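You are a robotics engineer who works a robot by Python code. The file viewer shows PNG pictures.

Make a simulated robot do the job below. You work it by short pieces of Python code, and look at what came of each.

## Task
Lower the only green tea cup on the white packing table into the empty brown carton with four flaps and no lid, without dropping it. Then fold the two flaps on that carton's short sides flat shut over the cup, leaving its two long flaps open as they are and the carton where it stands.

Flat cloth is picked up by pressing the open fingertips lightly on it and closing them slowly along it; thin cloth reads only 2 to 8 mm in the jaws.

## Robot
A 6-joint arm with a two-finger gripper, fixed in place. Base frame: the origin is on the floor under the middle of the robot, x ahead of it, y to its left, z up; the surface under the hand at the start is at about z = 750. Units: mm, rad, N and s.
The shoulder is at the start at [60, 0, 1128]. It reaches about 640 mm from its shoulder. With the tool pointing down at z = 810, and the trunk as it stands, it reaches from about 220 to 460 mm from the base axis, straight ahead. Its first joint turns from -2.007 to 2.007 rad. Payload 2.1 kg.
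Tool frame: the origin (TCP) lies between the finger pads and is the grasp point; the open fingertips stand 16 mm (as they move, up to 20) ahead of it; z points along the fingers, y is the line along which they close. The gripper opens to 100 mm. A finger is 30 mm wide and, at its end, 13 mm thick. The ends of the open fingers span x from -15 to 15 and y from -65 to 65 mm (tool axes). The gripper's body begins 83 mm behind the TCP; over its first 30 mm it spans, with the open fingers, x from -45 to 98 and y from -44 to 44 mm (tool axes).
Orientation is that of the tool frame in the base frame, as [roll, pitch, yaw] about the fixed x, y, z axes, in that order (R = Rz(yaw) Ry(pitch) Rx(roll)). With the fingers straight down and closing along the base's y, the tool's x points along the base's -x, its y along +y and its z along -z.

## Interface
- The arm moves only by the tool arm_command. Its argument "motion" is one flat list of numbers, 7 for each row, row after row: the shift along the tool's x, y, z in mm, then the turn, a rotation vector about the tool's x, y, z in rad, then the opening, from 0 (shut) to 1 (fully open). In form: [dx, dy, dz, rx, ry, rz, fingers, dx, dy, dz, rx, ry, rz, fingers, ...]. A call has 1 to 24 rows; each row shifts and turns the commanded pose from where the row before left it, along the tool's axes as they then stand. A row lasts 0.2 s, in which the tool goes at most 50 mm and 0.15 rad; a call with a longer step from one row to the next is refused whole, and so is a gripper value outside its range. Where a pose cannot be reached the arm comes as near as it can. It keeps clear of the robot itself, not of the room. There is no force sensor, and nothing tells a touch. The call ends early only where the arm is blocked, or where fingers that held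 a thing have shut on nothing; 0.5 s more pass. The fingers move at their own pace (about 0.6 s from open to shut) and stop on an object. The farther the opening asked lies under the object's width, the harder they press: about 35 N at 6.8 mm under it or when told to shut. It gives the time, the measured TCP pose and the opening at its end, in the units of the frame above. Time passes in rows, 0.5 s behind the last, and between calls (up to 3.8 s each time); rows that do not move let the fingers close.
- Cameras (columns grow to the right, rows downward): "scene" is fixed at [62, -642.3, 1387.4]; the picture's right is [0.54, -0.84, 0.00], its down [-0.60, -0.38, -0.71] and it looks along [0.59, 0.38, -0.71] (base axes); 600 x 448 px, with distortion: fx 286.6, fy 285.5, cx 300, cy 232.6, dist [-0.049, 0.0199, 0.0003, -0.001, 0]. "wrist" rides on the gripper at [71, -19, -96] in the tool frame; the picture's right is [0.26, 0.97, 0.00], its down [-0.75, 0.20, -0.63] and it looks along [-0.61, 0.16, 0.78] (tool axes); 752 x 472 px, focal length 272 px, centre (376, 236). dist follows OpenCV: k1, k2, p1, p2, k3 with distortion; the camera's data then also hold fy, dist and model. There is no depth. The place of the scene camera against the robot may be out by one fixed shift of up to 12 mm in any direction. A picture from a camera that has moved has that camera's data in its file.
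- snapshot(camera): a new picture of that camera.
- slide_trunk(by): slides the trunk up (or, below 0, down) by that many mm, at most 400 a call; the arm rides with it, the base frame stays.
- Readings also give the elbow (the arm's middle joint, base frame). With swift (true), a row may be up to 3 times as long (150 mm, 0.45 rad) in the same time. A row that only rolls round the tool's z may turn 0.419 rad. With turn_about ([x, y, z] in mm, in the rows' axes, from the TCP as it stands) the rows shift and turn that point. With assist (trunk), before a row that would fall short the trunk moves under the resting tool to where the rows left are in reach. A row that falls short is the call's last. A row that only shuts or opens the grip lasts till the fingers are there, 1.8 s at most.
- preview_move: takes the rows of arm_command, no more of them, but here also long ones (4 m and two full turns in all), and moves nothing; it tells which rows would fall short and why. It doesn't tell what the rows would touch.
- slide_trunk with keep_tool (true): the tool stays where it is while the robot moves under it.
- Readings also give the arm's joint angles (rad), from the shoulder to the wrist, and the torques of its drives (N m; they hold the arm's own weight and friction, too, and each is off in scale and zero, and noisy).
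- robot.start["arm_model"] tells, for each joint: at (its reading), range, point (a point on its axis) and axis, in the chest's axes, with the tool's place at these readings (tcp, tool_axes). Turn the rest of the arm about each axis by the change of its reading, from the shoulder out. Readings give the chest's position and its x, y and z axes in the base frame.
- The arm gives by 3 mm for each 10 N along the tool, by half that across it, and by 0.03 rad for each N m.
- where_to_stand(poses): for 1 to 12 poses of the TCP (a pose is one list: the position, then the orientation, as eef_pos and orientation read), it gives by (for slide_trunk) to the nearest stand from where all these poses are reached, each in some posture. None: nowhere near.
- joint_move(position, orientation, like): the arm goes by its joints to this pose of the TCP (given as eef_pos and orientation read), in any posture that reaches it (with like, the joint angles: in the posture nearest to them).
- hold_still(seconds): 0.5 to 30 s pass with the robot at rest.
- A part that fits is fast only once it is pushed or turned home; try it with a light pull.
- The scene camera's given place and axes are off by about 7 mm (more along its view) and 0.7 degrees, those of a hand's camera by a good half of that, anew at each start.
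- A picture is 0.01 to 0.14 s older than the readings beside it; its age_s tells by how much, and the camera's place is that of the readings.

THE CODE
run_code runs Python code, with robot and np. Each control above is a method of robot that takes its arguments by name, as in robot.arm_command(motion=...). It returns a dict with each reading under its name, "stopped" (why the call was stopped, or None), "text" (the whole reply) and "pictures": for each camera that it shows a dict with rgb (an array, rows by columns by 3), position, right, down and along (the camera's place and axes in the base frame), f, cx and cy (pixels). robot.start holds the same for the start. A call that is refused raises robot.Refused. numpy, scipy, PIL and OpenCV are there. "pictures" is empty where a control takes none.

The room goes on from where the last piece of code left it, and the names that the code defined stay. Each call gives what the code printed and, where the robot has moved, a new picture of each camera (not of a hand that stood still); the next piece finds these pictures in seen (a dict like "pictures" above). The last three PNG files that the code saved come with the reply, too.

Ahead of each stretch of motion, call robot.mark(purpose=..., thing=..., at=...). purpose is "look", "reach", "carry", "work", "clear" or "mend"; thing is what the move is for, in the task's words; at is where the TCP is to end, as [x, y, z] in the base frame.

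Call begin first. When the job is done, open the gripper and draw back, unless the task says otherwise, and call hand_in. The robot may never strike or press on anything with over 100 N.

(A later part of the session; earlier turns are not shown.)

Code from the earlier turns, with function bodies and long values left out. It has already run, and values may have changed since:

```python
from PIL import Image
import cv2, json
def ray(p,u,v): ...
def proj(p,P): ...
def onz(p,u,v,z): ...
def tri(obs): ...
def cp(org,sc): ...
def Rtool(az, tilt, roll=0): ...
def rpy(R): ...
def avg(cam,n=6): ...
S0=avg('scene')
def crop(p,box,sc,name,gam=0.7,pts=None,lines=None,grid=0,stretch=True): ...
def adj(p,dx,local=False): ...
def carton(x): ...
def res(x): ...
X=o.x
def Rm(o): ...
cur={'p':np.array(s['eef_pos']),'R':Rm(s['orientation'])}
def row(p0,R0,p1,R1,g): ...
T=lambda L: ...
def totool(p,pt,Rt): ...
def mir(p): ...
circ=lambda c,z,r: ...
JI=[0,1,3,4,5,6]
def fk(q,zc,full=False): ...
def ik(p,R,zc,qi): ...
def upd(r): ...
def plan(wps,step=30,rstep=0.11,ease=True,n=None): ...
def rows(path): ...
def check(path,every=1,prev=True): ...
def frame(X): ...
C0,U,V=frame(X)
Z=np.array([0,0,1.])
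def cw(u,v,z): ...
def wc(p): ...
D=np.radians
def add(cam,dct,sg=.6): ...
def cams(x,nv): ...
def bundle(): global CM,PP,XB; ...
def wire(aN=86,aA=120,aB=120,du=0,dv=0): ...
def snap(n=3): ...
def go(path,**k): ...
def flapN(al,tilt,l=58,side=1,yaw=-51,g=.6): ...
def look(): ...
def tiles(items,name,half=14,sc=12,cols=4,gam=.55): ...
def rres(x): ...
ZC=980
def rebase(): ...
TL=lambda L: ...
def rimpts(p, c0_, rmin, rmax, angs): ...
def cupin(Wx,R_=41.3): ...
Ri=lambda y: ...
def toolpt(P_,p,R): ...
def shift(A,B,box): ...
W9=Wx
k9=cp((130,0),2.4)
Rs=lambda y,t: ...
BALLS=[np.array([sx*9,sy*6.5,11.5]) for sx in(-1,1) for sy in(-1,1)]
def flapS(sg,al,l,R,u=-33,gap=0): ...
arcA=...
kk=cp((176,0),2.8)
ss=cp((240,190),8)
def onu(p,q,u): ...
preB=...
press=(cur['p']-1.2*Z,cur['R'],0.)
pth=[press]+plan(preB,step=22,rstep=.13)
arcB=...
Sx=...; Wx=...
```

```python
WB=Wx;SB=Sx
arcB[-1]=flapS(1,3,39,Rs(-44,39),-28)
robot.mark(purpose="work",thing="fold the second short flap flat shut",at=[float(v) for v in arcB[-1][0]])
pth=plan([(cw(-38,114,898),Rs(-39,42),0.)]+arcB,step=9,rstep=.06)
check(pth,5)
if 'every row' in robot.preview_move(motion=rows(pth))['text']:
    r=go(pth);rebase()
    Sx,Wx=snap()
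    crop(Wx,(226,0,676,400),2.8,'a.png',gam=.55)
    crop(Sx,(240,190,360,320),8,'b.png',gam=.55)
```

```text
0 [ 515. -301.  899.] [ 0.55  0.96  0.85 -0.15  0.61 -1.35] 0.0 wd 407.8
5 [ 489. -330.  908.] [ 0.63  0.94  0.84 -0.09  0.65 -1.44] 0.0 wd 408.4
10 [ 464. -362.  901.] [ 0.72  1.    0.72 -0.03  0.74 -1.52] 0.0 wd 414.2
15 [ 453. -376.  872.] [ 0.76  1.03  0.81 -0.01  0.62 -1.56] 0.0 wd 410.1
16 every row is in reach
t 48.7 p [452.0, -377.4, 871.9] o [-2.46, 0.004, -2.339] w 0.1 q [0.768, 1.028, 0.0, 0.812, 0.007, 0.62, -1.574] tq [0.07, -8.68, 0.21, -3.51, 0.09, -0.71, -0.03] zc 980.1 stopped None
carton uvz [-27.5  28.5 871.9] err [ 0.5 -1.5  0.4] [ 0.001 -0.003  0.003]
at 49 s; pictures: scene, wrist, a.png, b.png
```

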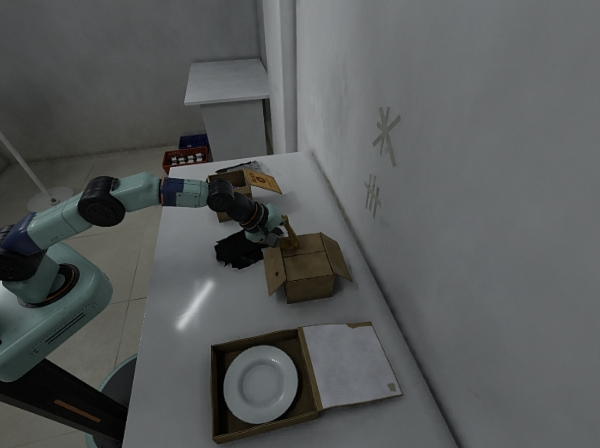

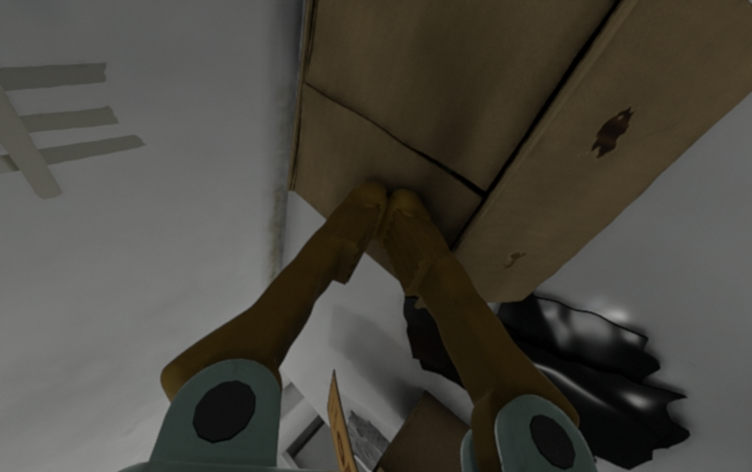

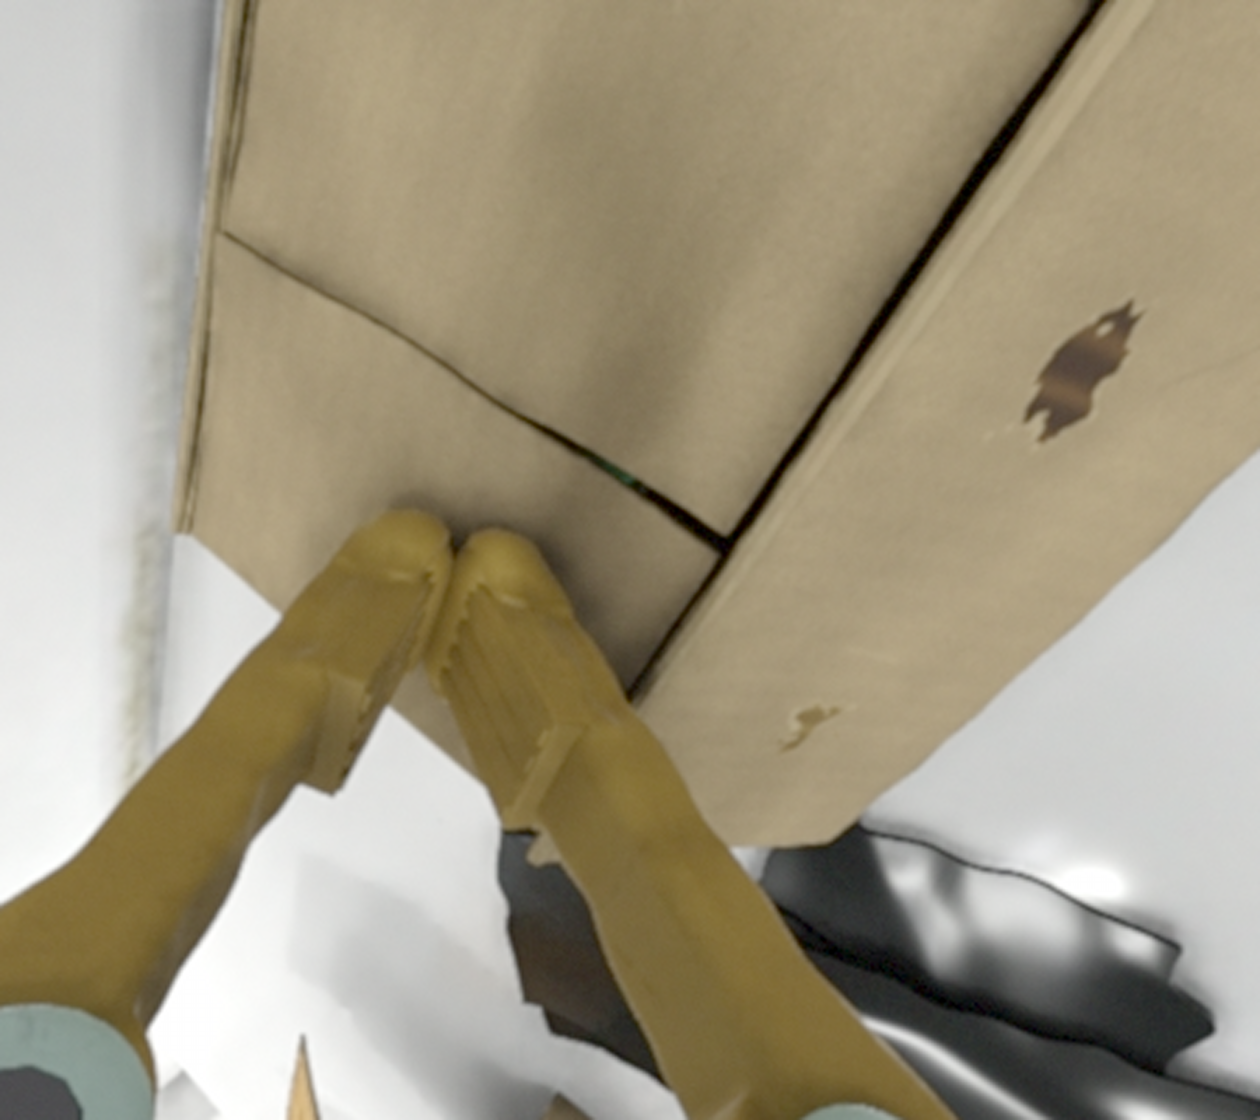

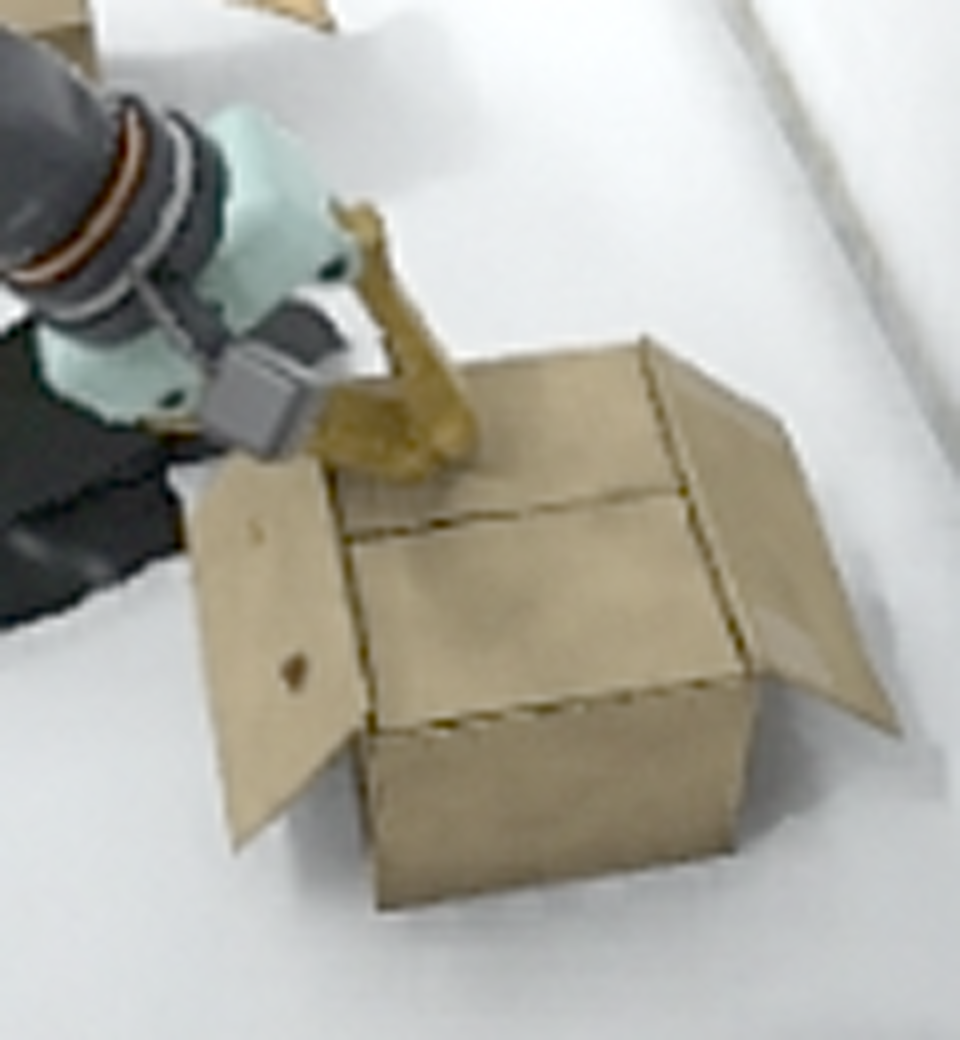

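```python
kk=cp((226,0),2.8)
for n,pw,ps in[('A far',(226,229),(683,496)),('B far',(222,236),(681,488)),('A near',(727,538),(353,546)),('B near',(720,556),(350,537)),('B hinge far',(192,533),(638,343))]:
    e1=tri([(Wx,kk(*pw)),(Sx,ss(*ps))]);print(n,wc(e1[0]),e1[1])
kb=cp((0,0),1.7)
for n,obs in[('edge +v',[(WB,kb(1113,263)),(Wx,kk(825,843))]),('edge +v b',[(WB,kb(1113,263)),(Wx,kk(825,843)),(SB,cp((230,160),7)(228,662))])]:
    e1=tri(obs);print(n,wc(e1[0]),e1[1])
def onv(p,q,v):
    o_,d_=ray(p,*q);return wc(o_+d_*(v-wc(o_)[1])/(d_@V))
print(onv(WB,kb(1113,263),68))
for z in(790,793,796): print(z,[wc(onz(W9,*k9(*q),z))[:2].round(1) for q in[(290,858),(500,868),(733,879)]],[wc(onz(Wx,*kk(*q),z))[:2].round(1) for q in[(825,843),(1050,645),(1250,462)]])
```

```text
A far [ 52.109  -2.771 848.4  ] [0.9, 0.9]
B far [ 51.595  -1.435 850.   ] [0.3, 0.3]
A near [-52.205   2.7   842.3  ] [0.6, 0.6]
B near [-52.801   4.813 844.3  ] [0.7, 0.7]
B hinge far [ 55.94   67.151 846.   ] [0.3, 0.3]
edge +v [-99.335  70.707 792.5  ] [0.5, 0.5]
edge +v b [-100.333   71.259  790.6  ] [1.4, 0.6, 1.5]
[-93.663  68.    834.447]
790 [array([-100. ,   64.6]), array([-100.7,    5.5]), array([-101.7,  -67.8])] [array([-100.3,   72.4]), array([-102.5,   10. ]), array([-103.1,  -26.5])]
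793 [array([-99.1,  63.9]), array([-99.8,   5.8]), array([-100.7,  -66.5])] [array([-99.7,  70.3]), array([-101.9,    9.1]), array([-102.5,  -26.7])]
796 [array([-98.2,  63.3]), array([-98.9,   6. ]), array([-99.8, -65.2])] [array([-99.1,  68.2]), array([-101.3,    8.2]), array([-101.9,  -27. ])]
at 49 s; pictures: none, as the robot has not moved
```

```python
V0=float(wc([60,0,0])[1]);YW=np.degrees(X[2]);print(V0,YW)
preN=[(cw(-48,V0+2,893),Rs(YW,42),.1),(cw(-98,V0,880),Rs(YW,58),.35),(cw(-128,V0,840),Rs(YW,75),.55),(cw(-126,V0,818),Rs(YW,82),.55)]
pth=plan(preN,step=18,rstep=.08)
q=cur['q'].copy()
for p_,R_,g_ in pth:
    q,e_=ik(p_,R_,ZC,q);print(wc(p_).round(0),q[JI].round(2),round(e_,2))
print(robot.preview_move(motion=rows(pth))['text'])
```

```text
10.571290662345655 -45.80138163736469
[-31.  25. 877.] [ 0.77  0.98  0.88  0.    0.59 -1.57] 0.0
[-39.  19. 888.] [ 0.78  0.89  1.02  0.    0.52 -1.57] 0.0
[-49.  12. 893.] [ 0.8   0.8   1.2  -0.01  0.4  -1.56] 0.0
[-62.   9. 891.] [ 0.8   0.7   1.46  0.02  0.17 -1.6 ] 0.0
[-77.   9. 888.] [ 0.8   0.63  1.68 -0.06 -0.06 -1.52] 0.0
[-92.  10. 883.] [ 0.8   0.59  1.86 -0.   -0.28 -1.57] 0.0
[-102.   11.  877.] [ 0.8   0.6   1.99 -0.   -0.5  -1.57] 0.0
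[-113.   10.  869.] [ 0.8   0.63  2.1  -0.   -0.72 -1.57] 0.0
[-122.   11.  858.] [ 0.8   0.71  2.18 -0.   -0.94 -1.57] 0.0
[-127.   11.  846.] [ 0.8   0.82  2.2   0.   -1.15 -1.57] 0.0
[-128.   11.  833.] [ 0.8   0.95  2.17  0.   -1.33 -1.57] 0.0
[-127.   11.  823.] [ 0.8   1.05  2.12  0.   -1.44 -1.57] 0.0
[-126.   11.  818.] [ 0.8   1.1   2.09  0.   -1.49 -1.57] 0.0
every row is in reach
at 49 s; pictures: scene, wrist
```

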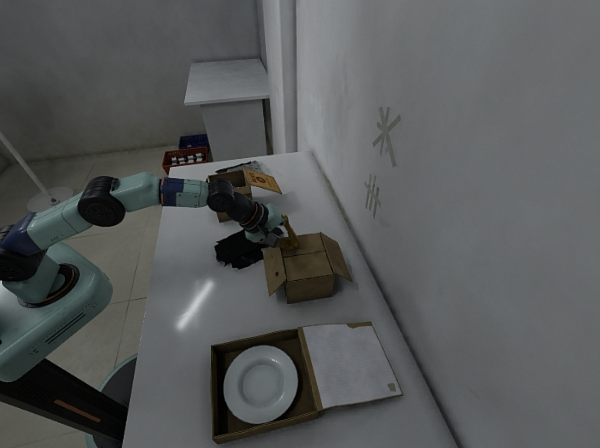

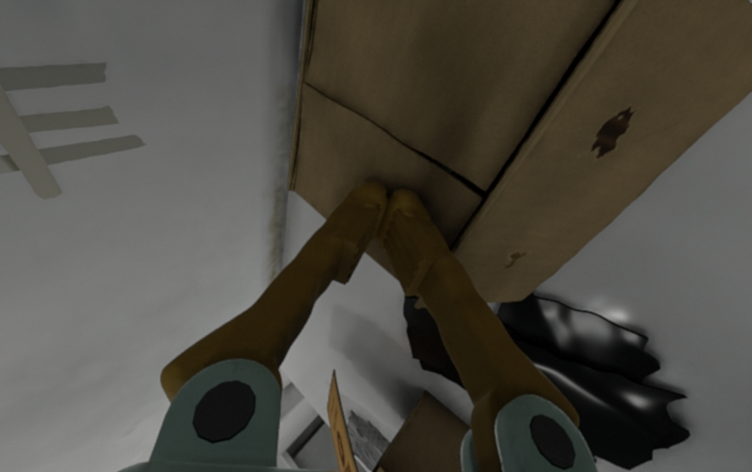

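```python
robot.mark(purpose="reach",thing="near long flap of the carton, to stand it upright as it was",at=[float(v) for v in cw(-96,V0,813)])
r=go(pth);rebase()
Sx,Wx=snap()
crop(Wx,(126,0,676,472),2.3,'a.png',gam=.55,lines=[[cw(-56,-69,853),cw(-100.5,-69,792.5),cw(-100.5,69,792.5),cw(-56,69,853)]],pts=[cw(-100.5,V0,792.5)])
crop(Sx,(130,180,360,340),5,'b.png',gam=.55)
```

```text
t 51.9 p [370.4, -318.9, 816.2] o [-1.712, -0.004, -2.373] w 56.0 q [0.796, 1.107, 0.0, 2.098, 0.007, -1.491, -1.574] tq [-0.25, -7.35, 0.18, -1.12, 0.02, -1.12, 0.01] zc 980.1 stopped None
carton uvz [-126.4   10.8  816.2] err [-0.4  0.2 -1.8] [-0.002  0.003 -0.004]
at 52 s; pictures: scene, wrist, a.png, b.png
```

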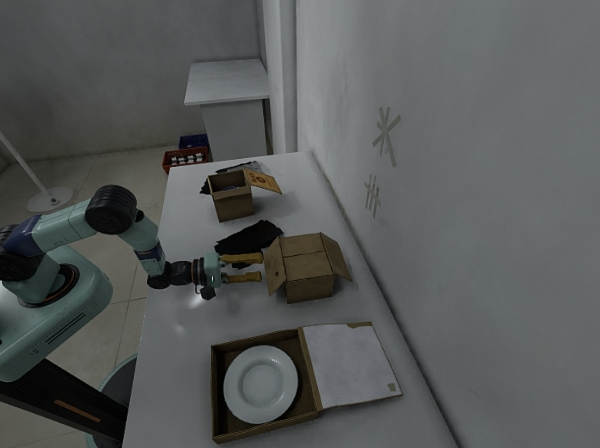

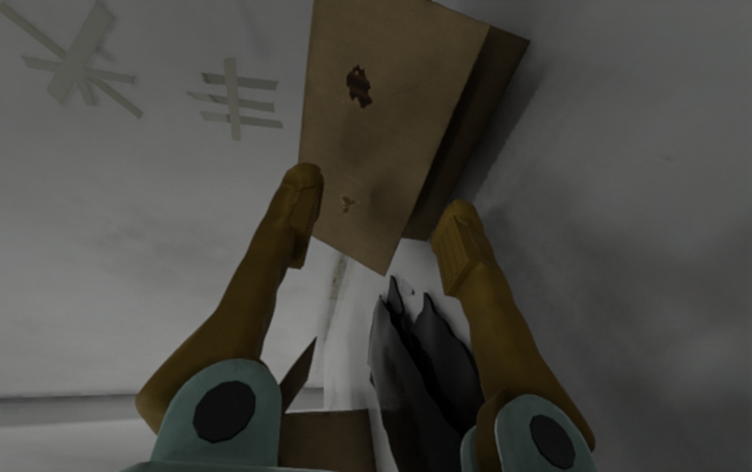

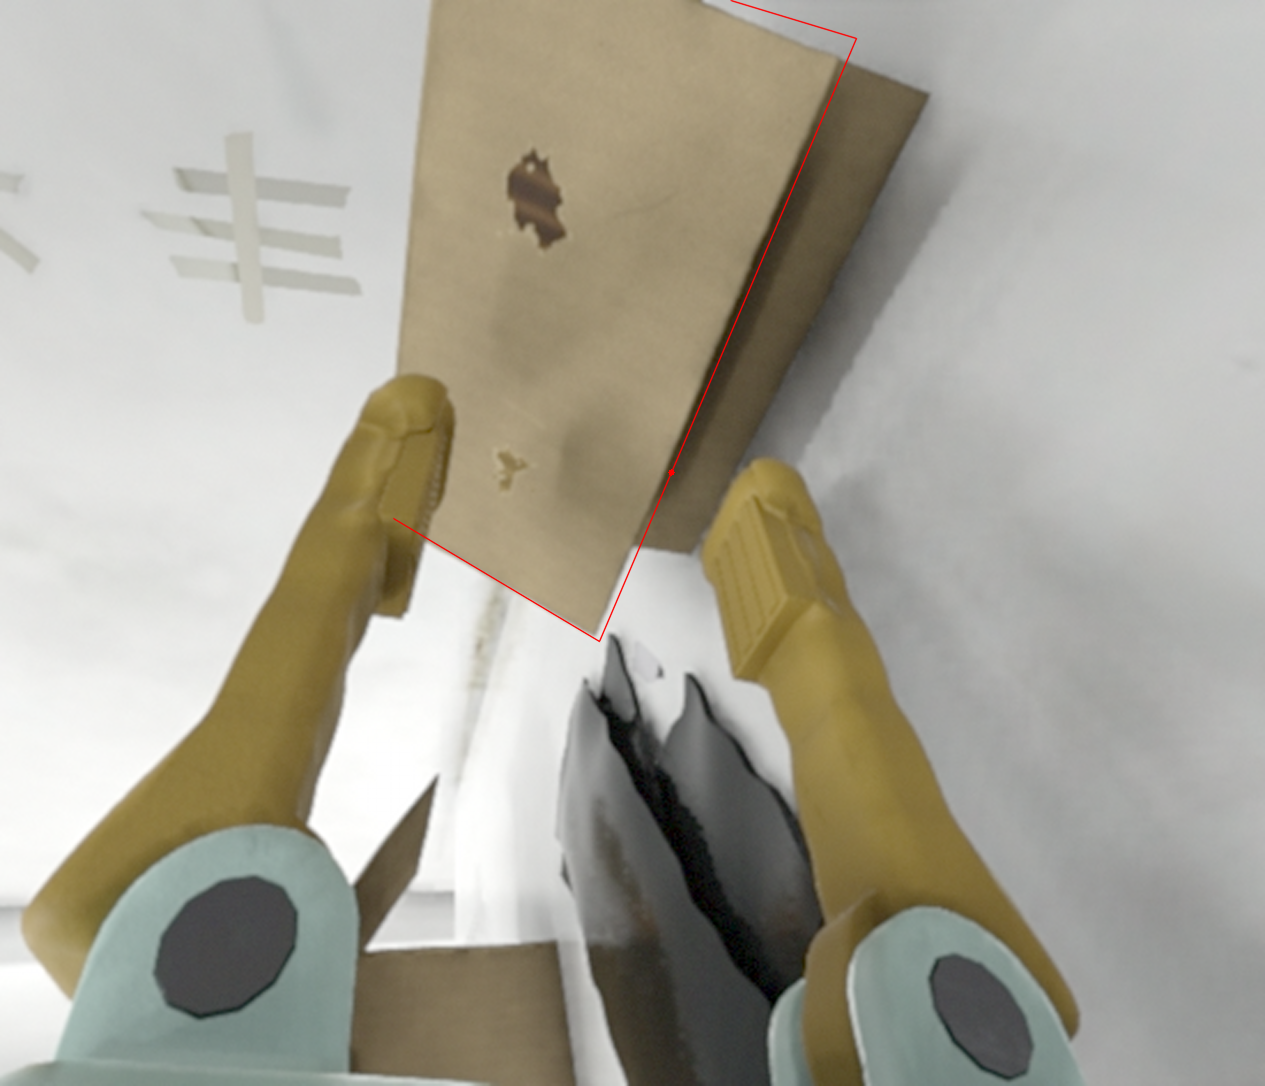

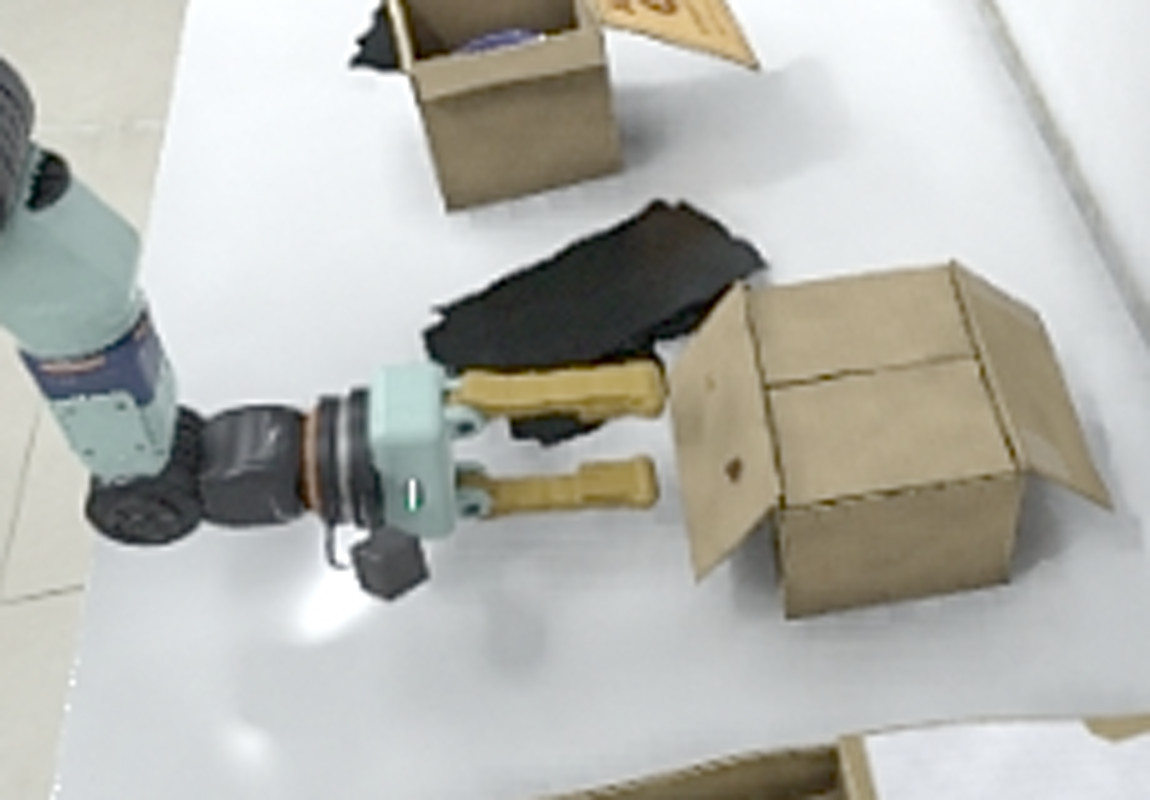

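```python
kk=cp((126,0),2.3)
print(wc(tri([(Wx,kk(838,57)),(W9,k9(733,879))])[0]),wc(tri([(Wx,kk(595,634)),(WB,kb(1113,263))])[0]))
RN=Rs(YW,82);HN=cw(-55.7,V0,853)
def liftE(al,ze):
    a_=D(al);dv=U*np.cos(a_)+Z*np.sin(a_);ni=U*np.sin(a_)-Z*np.cos(a_)
    return HN+74*dv-1.7*ni-RN@np.array([0,27.5,ze]),RN,.55
def liftB(al,l_):
    a_=D(al);dv=U*np.cos(a_)+Z*np.sin(a_);ni=U*np.sin(a_)-Z*np.cos(a_)
    return HN+l_*dv-8.3*ni-RN@np.array([0,35,13.]),RN,.55
wp=[(cw(-96,V0,815),RN,.55),liftE(231,-1.5),liftE(222,.5),liftE(210,1),liftE(195,0),liftE(178,-2)]
for w_ in wp+[liftB(160,59),liftB(90,59)]: print(wc(w_[0]).round(1))
pa=plan(wp[:1],step=12)
robot.mark(purpose="work",thing="stand the near long flap upright again as it was",at=[float(v) for v in liftB(86,59)[0]])
sv=cur['p'];cur['p']=pa[-1][0];pb=plan(wp[1:],step=8);cur['p']=sv
pth=pa+pb;check(pth,6)
if 'every row' in robot.preview_move(motion=rows(pth))['text']:
    r=go(pth);rebase()
    Sx,Wx=snap()
    crop(Sx,(200,180,360,320),6,'b.png',gam=.55,lines=wire(178,0,0))
```

```text
[-100.462  -66.147  794.   ] [-97.983  70.09  793.3  ]
[-96.   10.6 815. ]
[-95.6  10.6 821.4]
[-106.2   10.6  829.5]
[-116.1   10.6  841.9]
[-122.9   10.6  859.4]
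[-123.9   10.6  880.8]
[-122.    10.6  901.8]
[-72.   10.6 948.5]
0 [ 372. -321.  816.] [ 0.8   1.11  2.07  0.01 -1.48 -1.57] 0.0 wd 265.8
6 [ 391. -341.  823.] [ 0.8   1.11  1.94  0.   -1.34 -1.57] 0.0 wd 287.1
12 [ 373. -322.  858.] [ 0.8   0.92  2.18  0.   -1.39 -1.57] 0.0 wd 248.3
16 [ 372. -321.  881.] [ 0.8   0.81  2.23  0.   -1.33 -1.57] 0.0 wd 239.7
17 every row is in reach
t 55.6 p [372.6, -320.3, 882.7] o [-1.71, 0.0, -2.373] w 56.0 q [0.792, 0.803, 0.0, 2.229, 0.01, -1.323, -1.571] tq [-0.2, -6.11, 0.12, -1.82, 0.01, -1.27, -0.01] zc 980.1 stopped None
carton uvz [-123.8   11.4  882.7] err [0.1 0.8 1.9] [0.    0.003 0.   ]
at 56 s; pictures: scene, wrist, b.png
```

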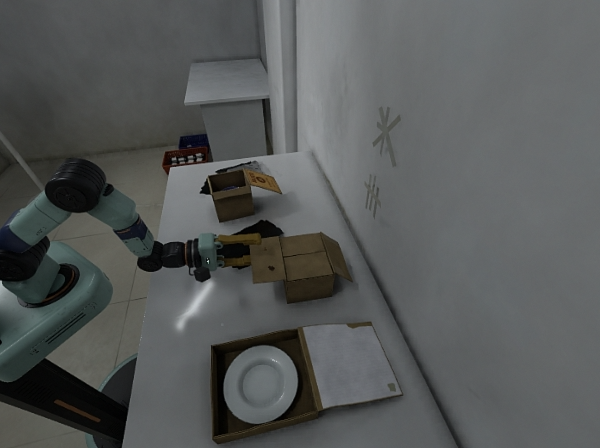

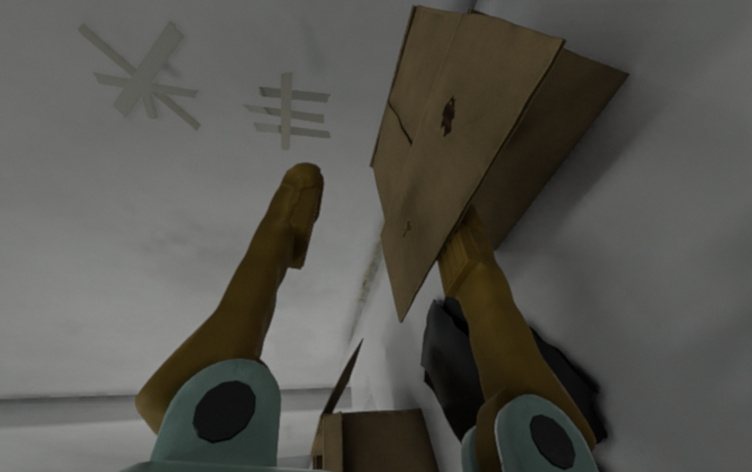

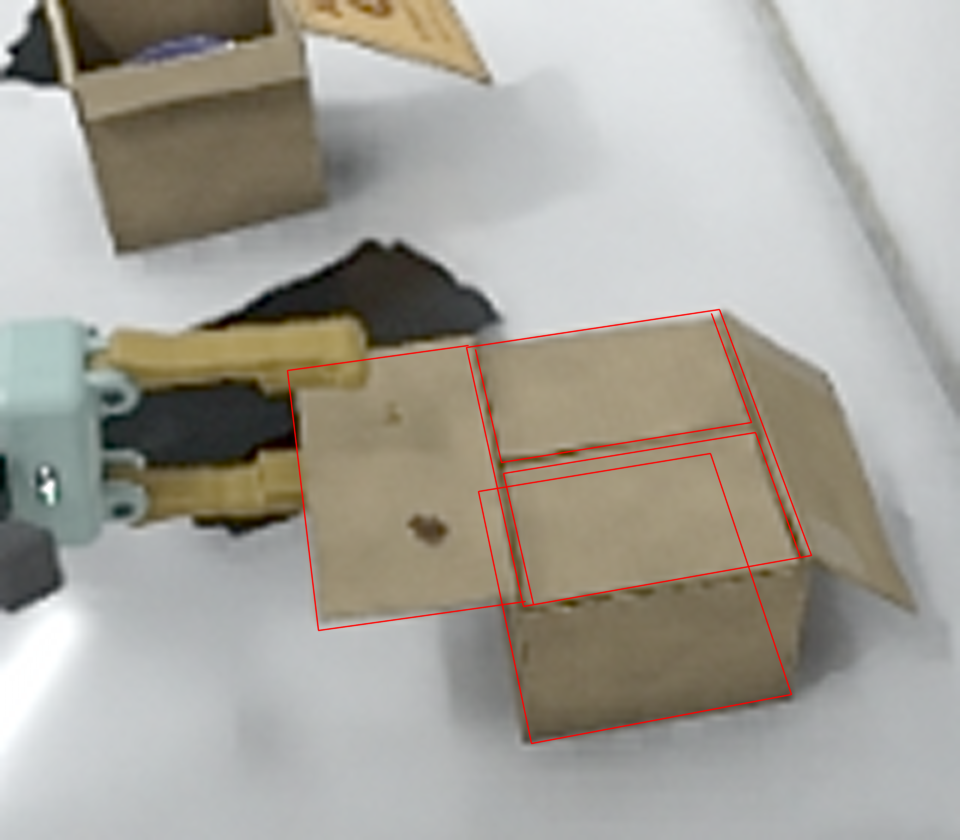

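```python
wp=[liftB(al,58) for al in(160,142,124,106,89)]
pth=plan(wp,step=9);check(pth,6)
if 'every row' in robot.preview_move(motion=rows(pth))['text']:
    r=go(pth);rebase()
    Sx,Wx=snap(5)
    crop(Wx,(176,0,676,472),2.3,'a.png',gam=.55,lines=[[PP['L1'],PP['L4']]])
    crop(Sx,(260,195,360,310),6,'b.png',gam=.55,pts=[PP['L1'],PP['L4']]);crop(CM['S'],(260,195,360,310),6,'c.png',gam=.55,pts=[PP['L1'],PP['L4']])
```

```text
0 [ 373. -321.  886.] [ 0.79  0.79  2.23  0.01 -1.31 -1.57] 0.0 wd 238.6
6 [ 384. -333.  929.] [ 0.8   0.62  2.18  0.   -1.1  -1.57] 0.0 wd 247.2
12 [ 409. -359.  948.] [ 0.8   0.64  1.97  0.   -0.9  -1.57] 0.0 wd 282.5
13 every row is in reach
t 58.5 p [408.4, -358.8, 948.2] o [-1.709, 0.002, -2.363] w 56.0 q [0.808, 0.639, 0.0, 1.972, -0.019, -0.901, -1.56] tq [-0.59, -6.95, 0.14, -2.57, 0.1, -1.25, -0.03] zc 980.1 stopped None
carton uvz [-71.3  10.2 948.2] err [-0.3 -0.4  0.6] [ 0.001 -0.007  0.001]
at 59 s; pictures: scene, wrist, a.png, b.png, c.png
```

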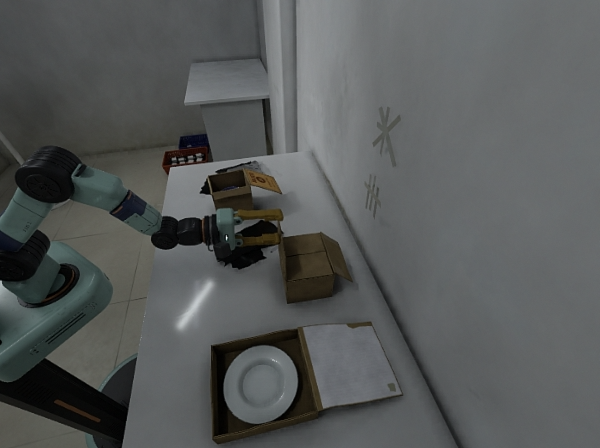

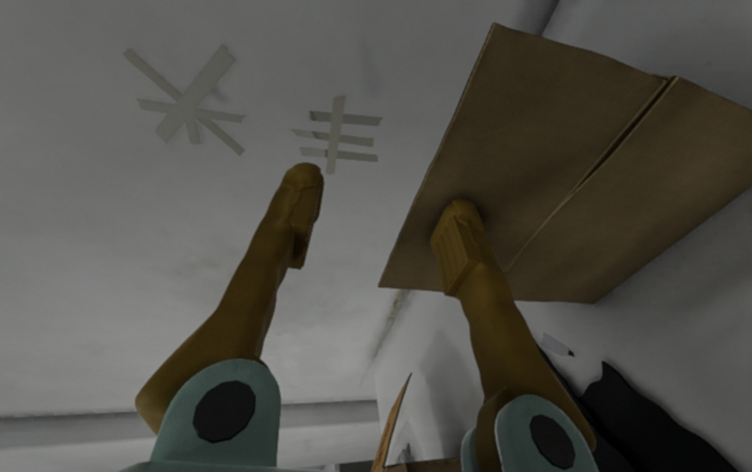

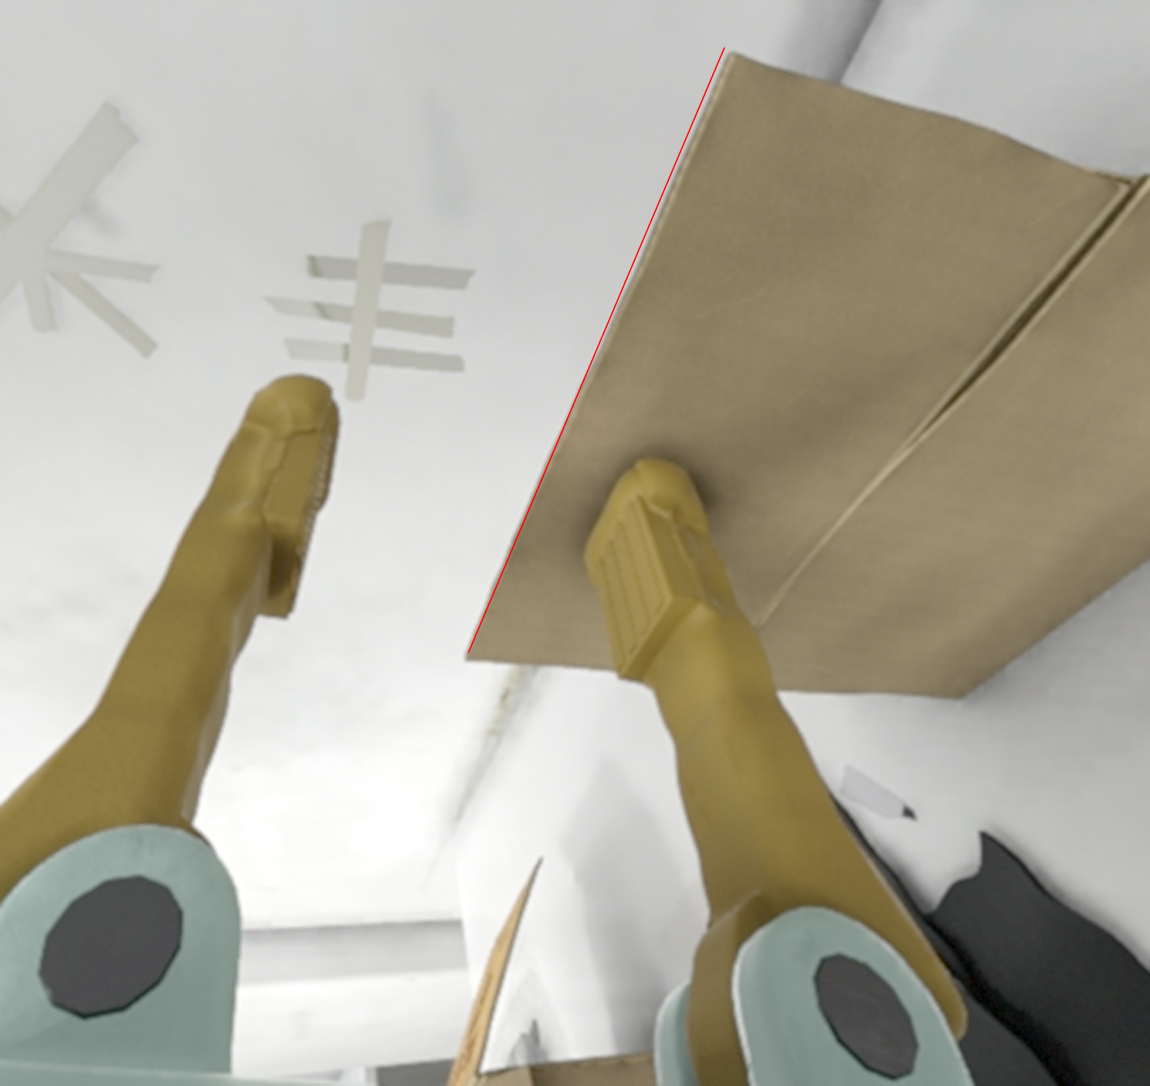

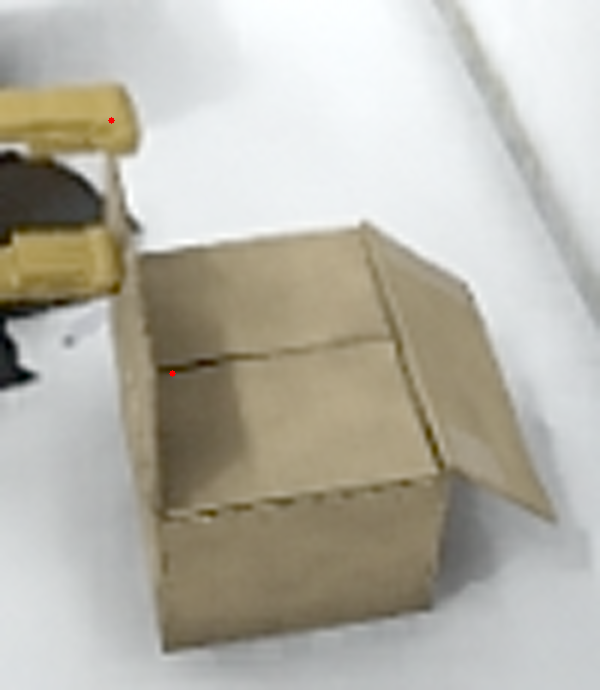

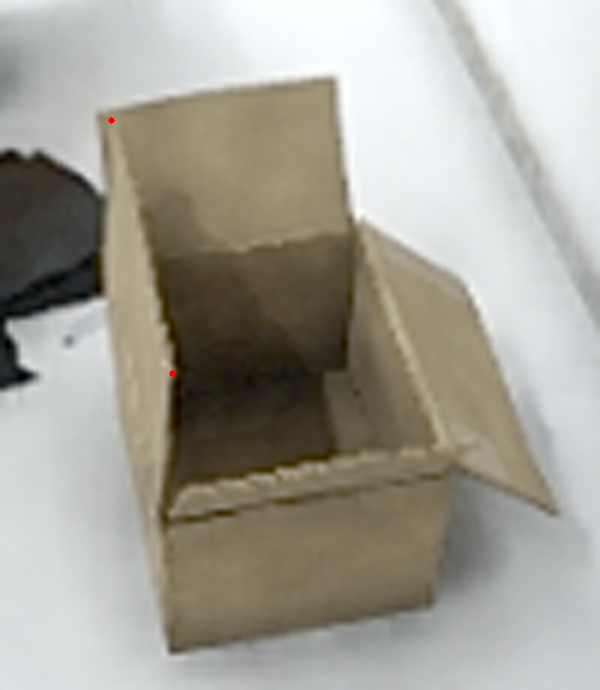

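```python
r=go([(cur['p']+2*U,cur['R'],.55)])
end=cw(-150,V0,1010)
robot.mark(purpose="clear",thing="brown carton",at=[float(v) for v in end])
pth=plan([(cur['p']-25*U+8*Z,cur['R'],.6),(end,Rs(YW,76),1.)],step=22);check(pth,4)
if 'every row' in robot.preview_move(motion=rows(pth))['text']:
    r=go(pth);rebase()
    Sx,Wx=snap(5)
    crop(Wx,(400,20,752,330),3.5,'a.png',gam=.55,pts=[PP['L1'],PP['L4'],PP['B1'],PP['B4']])
    crop(Sx,(260,195,360,310),8,'b.png',gam=.55,pts=[PP[k] for k in('L1','L4','L2','L3','B1')])
    A_=Sx['rgb']/Sx['rgb'][:,400:].mean();B_=S0['rgb']/S0['rgb'][:,400:].mean()
    Image.fromarray(cv2.resize((np.clip(np.abs(A_-B_).mean(2)*3,0,1)*255).astype(np.uint8),None,fx=2,fy=2)).save('c.png')
```

```text
t 59.0 p [408.9, -359.5, 947.2] o [-1.709, 0.002, -2.363] w 56.0 q [0.808, 0.644, 0.0, 1.96, -0.021, -0.895, -1.559] tq [-0.13, -6.9, 0.13, -2.73, 0.01, -1.18, 0.02] zc 980.1 stopped None
carton uvz [-70.4  10.1 947.2] err [-1.1 -0.1 -1. ] [0. 0. 0.]
0 [ 405. -355.  950.] [ 0.81  0.62  2.   -0.02 -0.91 -1.56] 0.0 wd 277.2
4 [ 363. -312.  990.] [ 0.8   0.24  2.3  -0.01 -0.75 -1.57] 0.0 wd 226.9
6 [ 354. -302. 1010.] [ 0.8   0.1   2.32  0.   -0.6  -1.57] 0.0 wd 223.9
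7 every row is in reach
t 60.9 p [356.1, -302.6, 1009.2] o [-1.814, 0.001, -2.37] w 100.2 q [0.794, 0.108, 0.0, 2.316, 0.012, -0.611, -1.576] tq [-0.5, -4.24, 0.17, -2.81, 0.05, -1.24, 0.01] zc 980.1 stopped None
carton uvz [-148.    11.9 1009.2] err [ 2.   1.3 -0.8] [ 0.001 -0.     0.001]
at 61 s; pictures: scene, wrist, a.png, b.png, c.png
```

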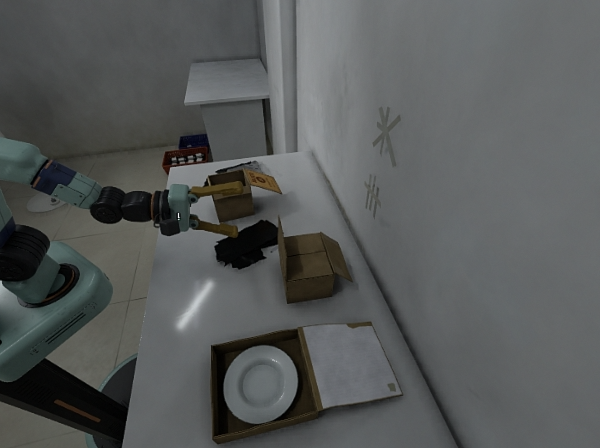

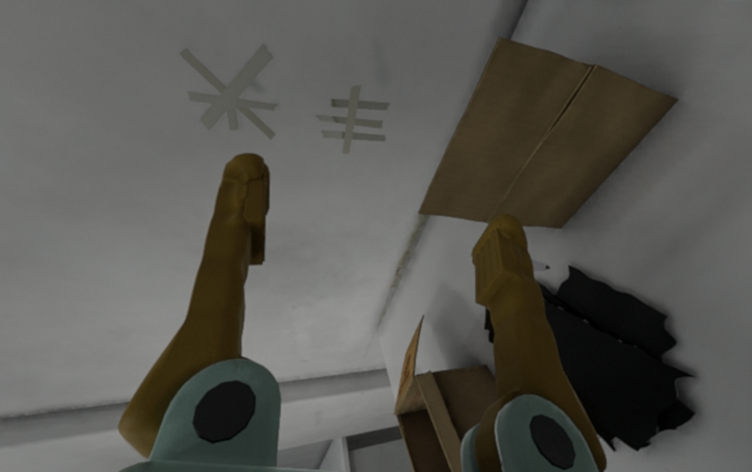

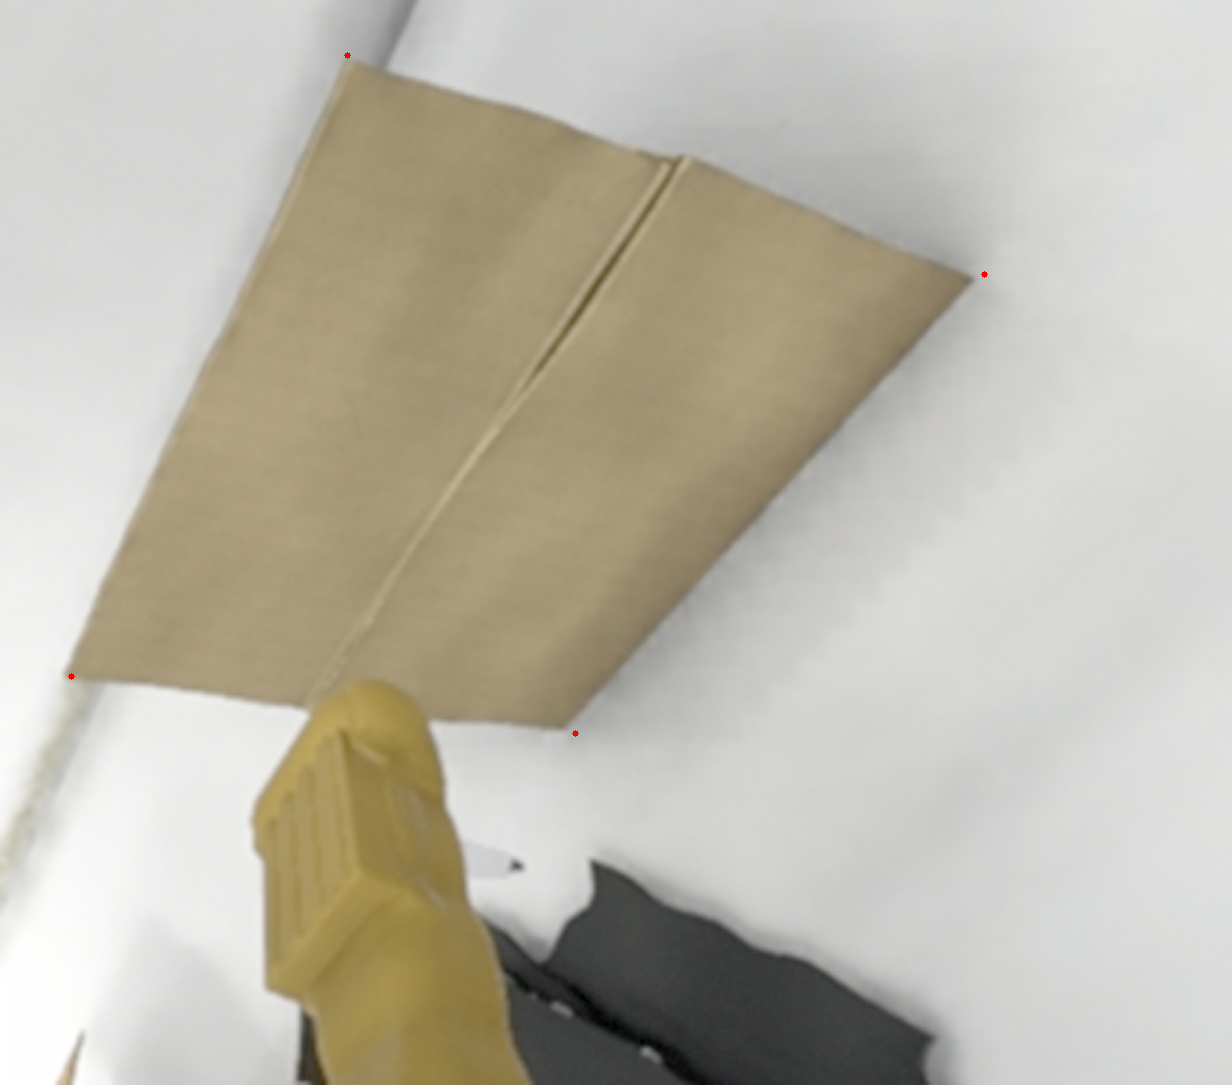

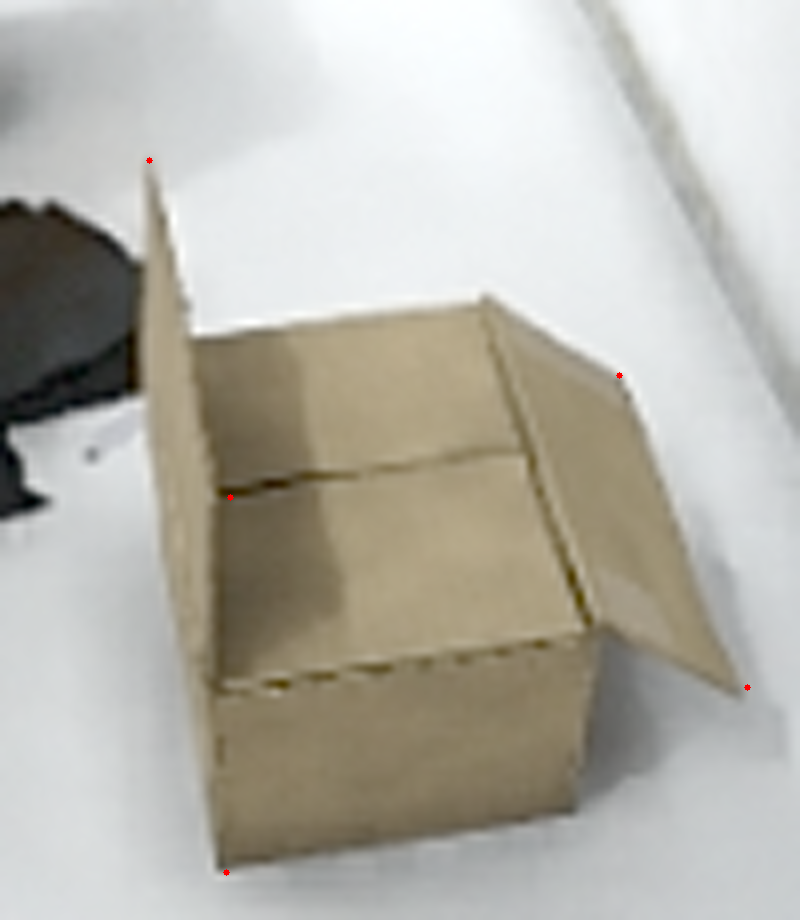

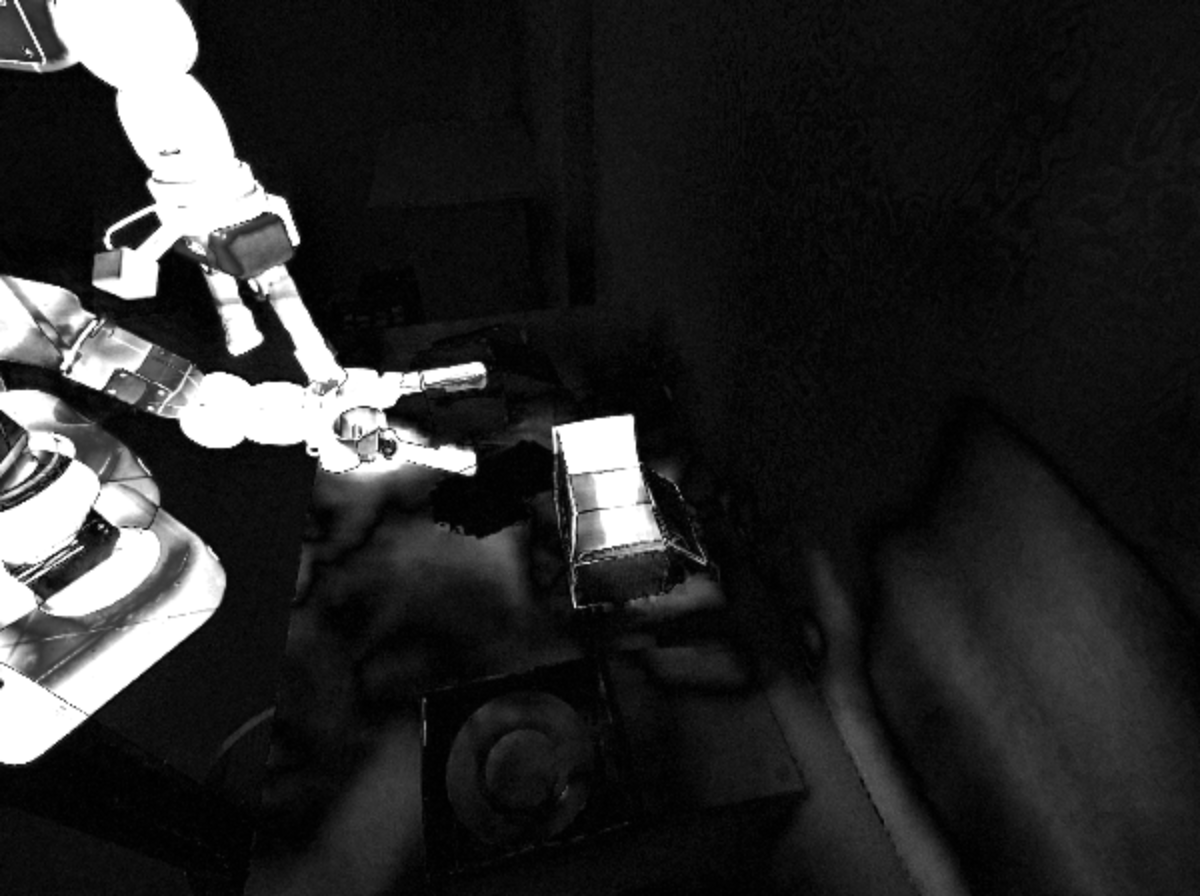

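Request:
hand_in()

```text
Handed in.
```

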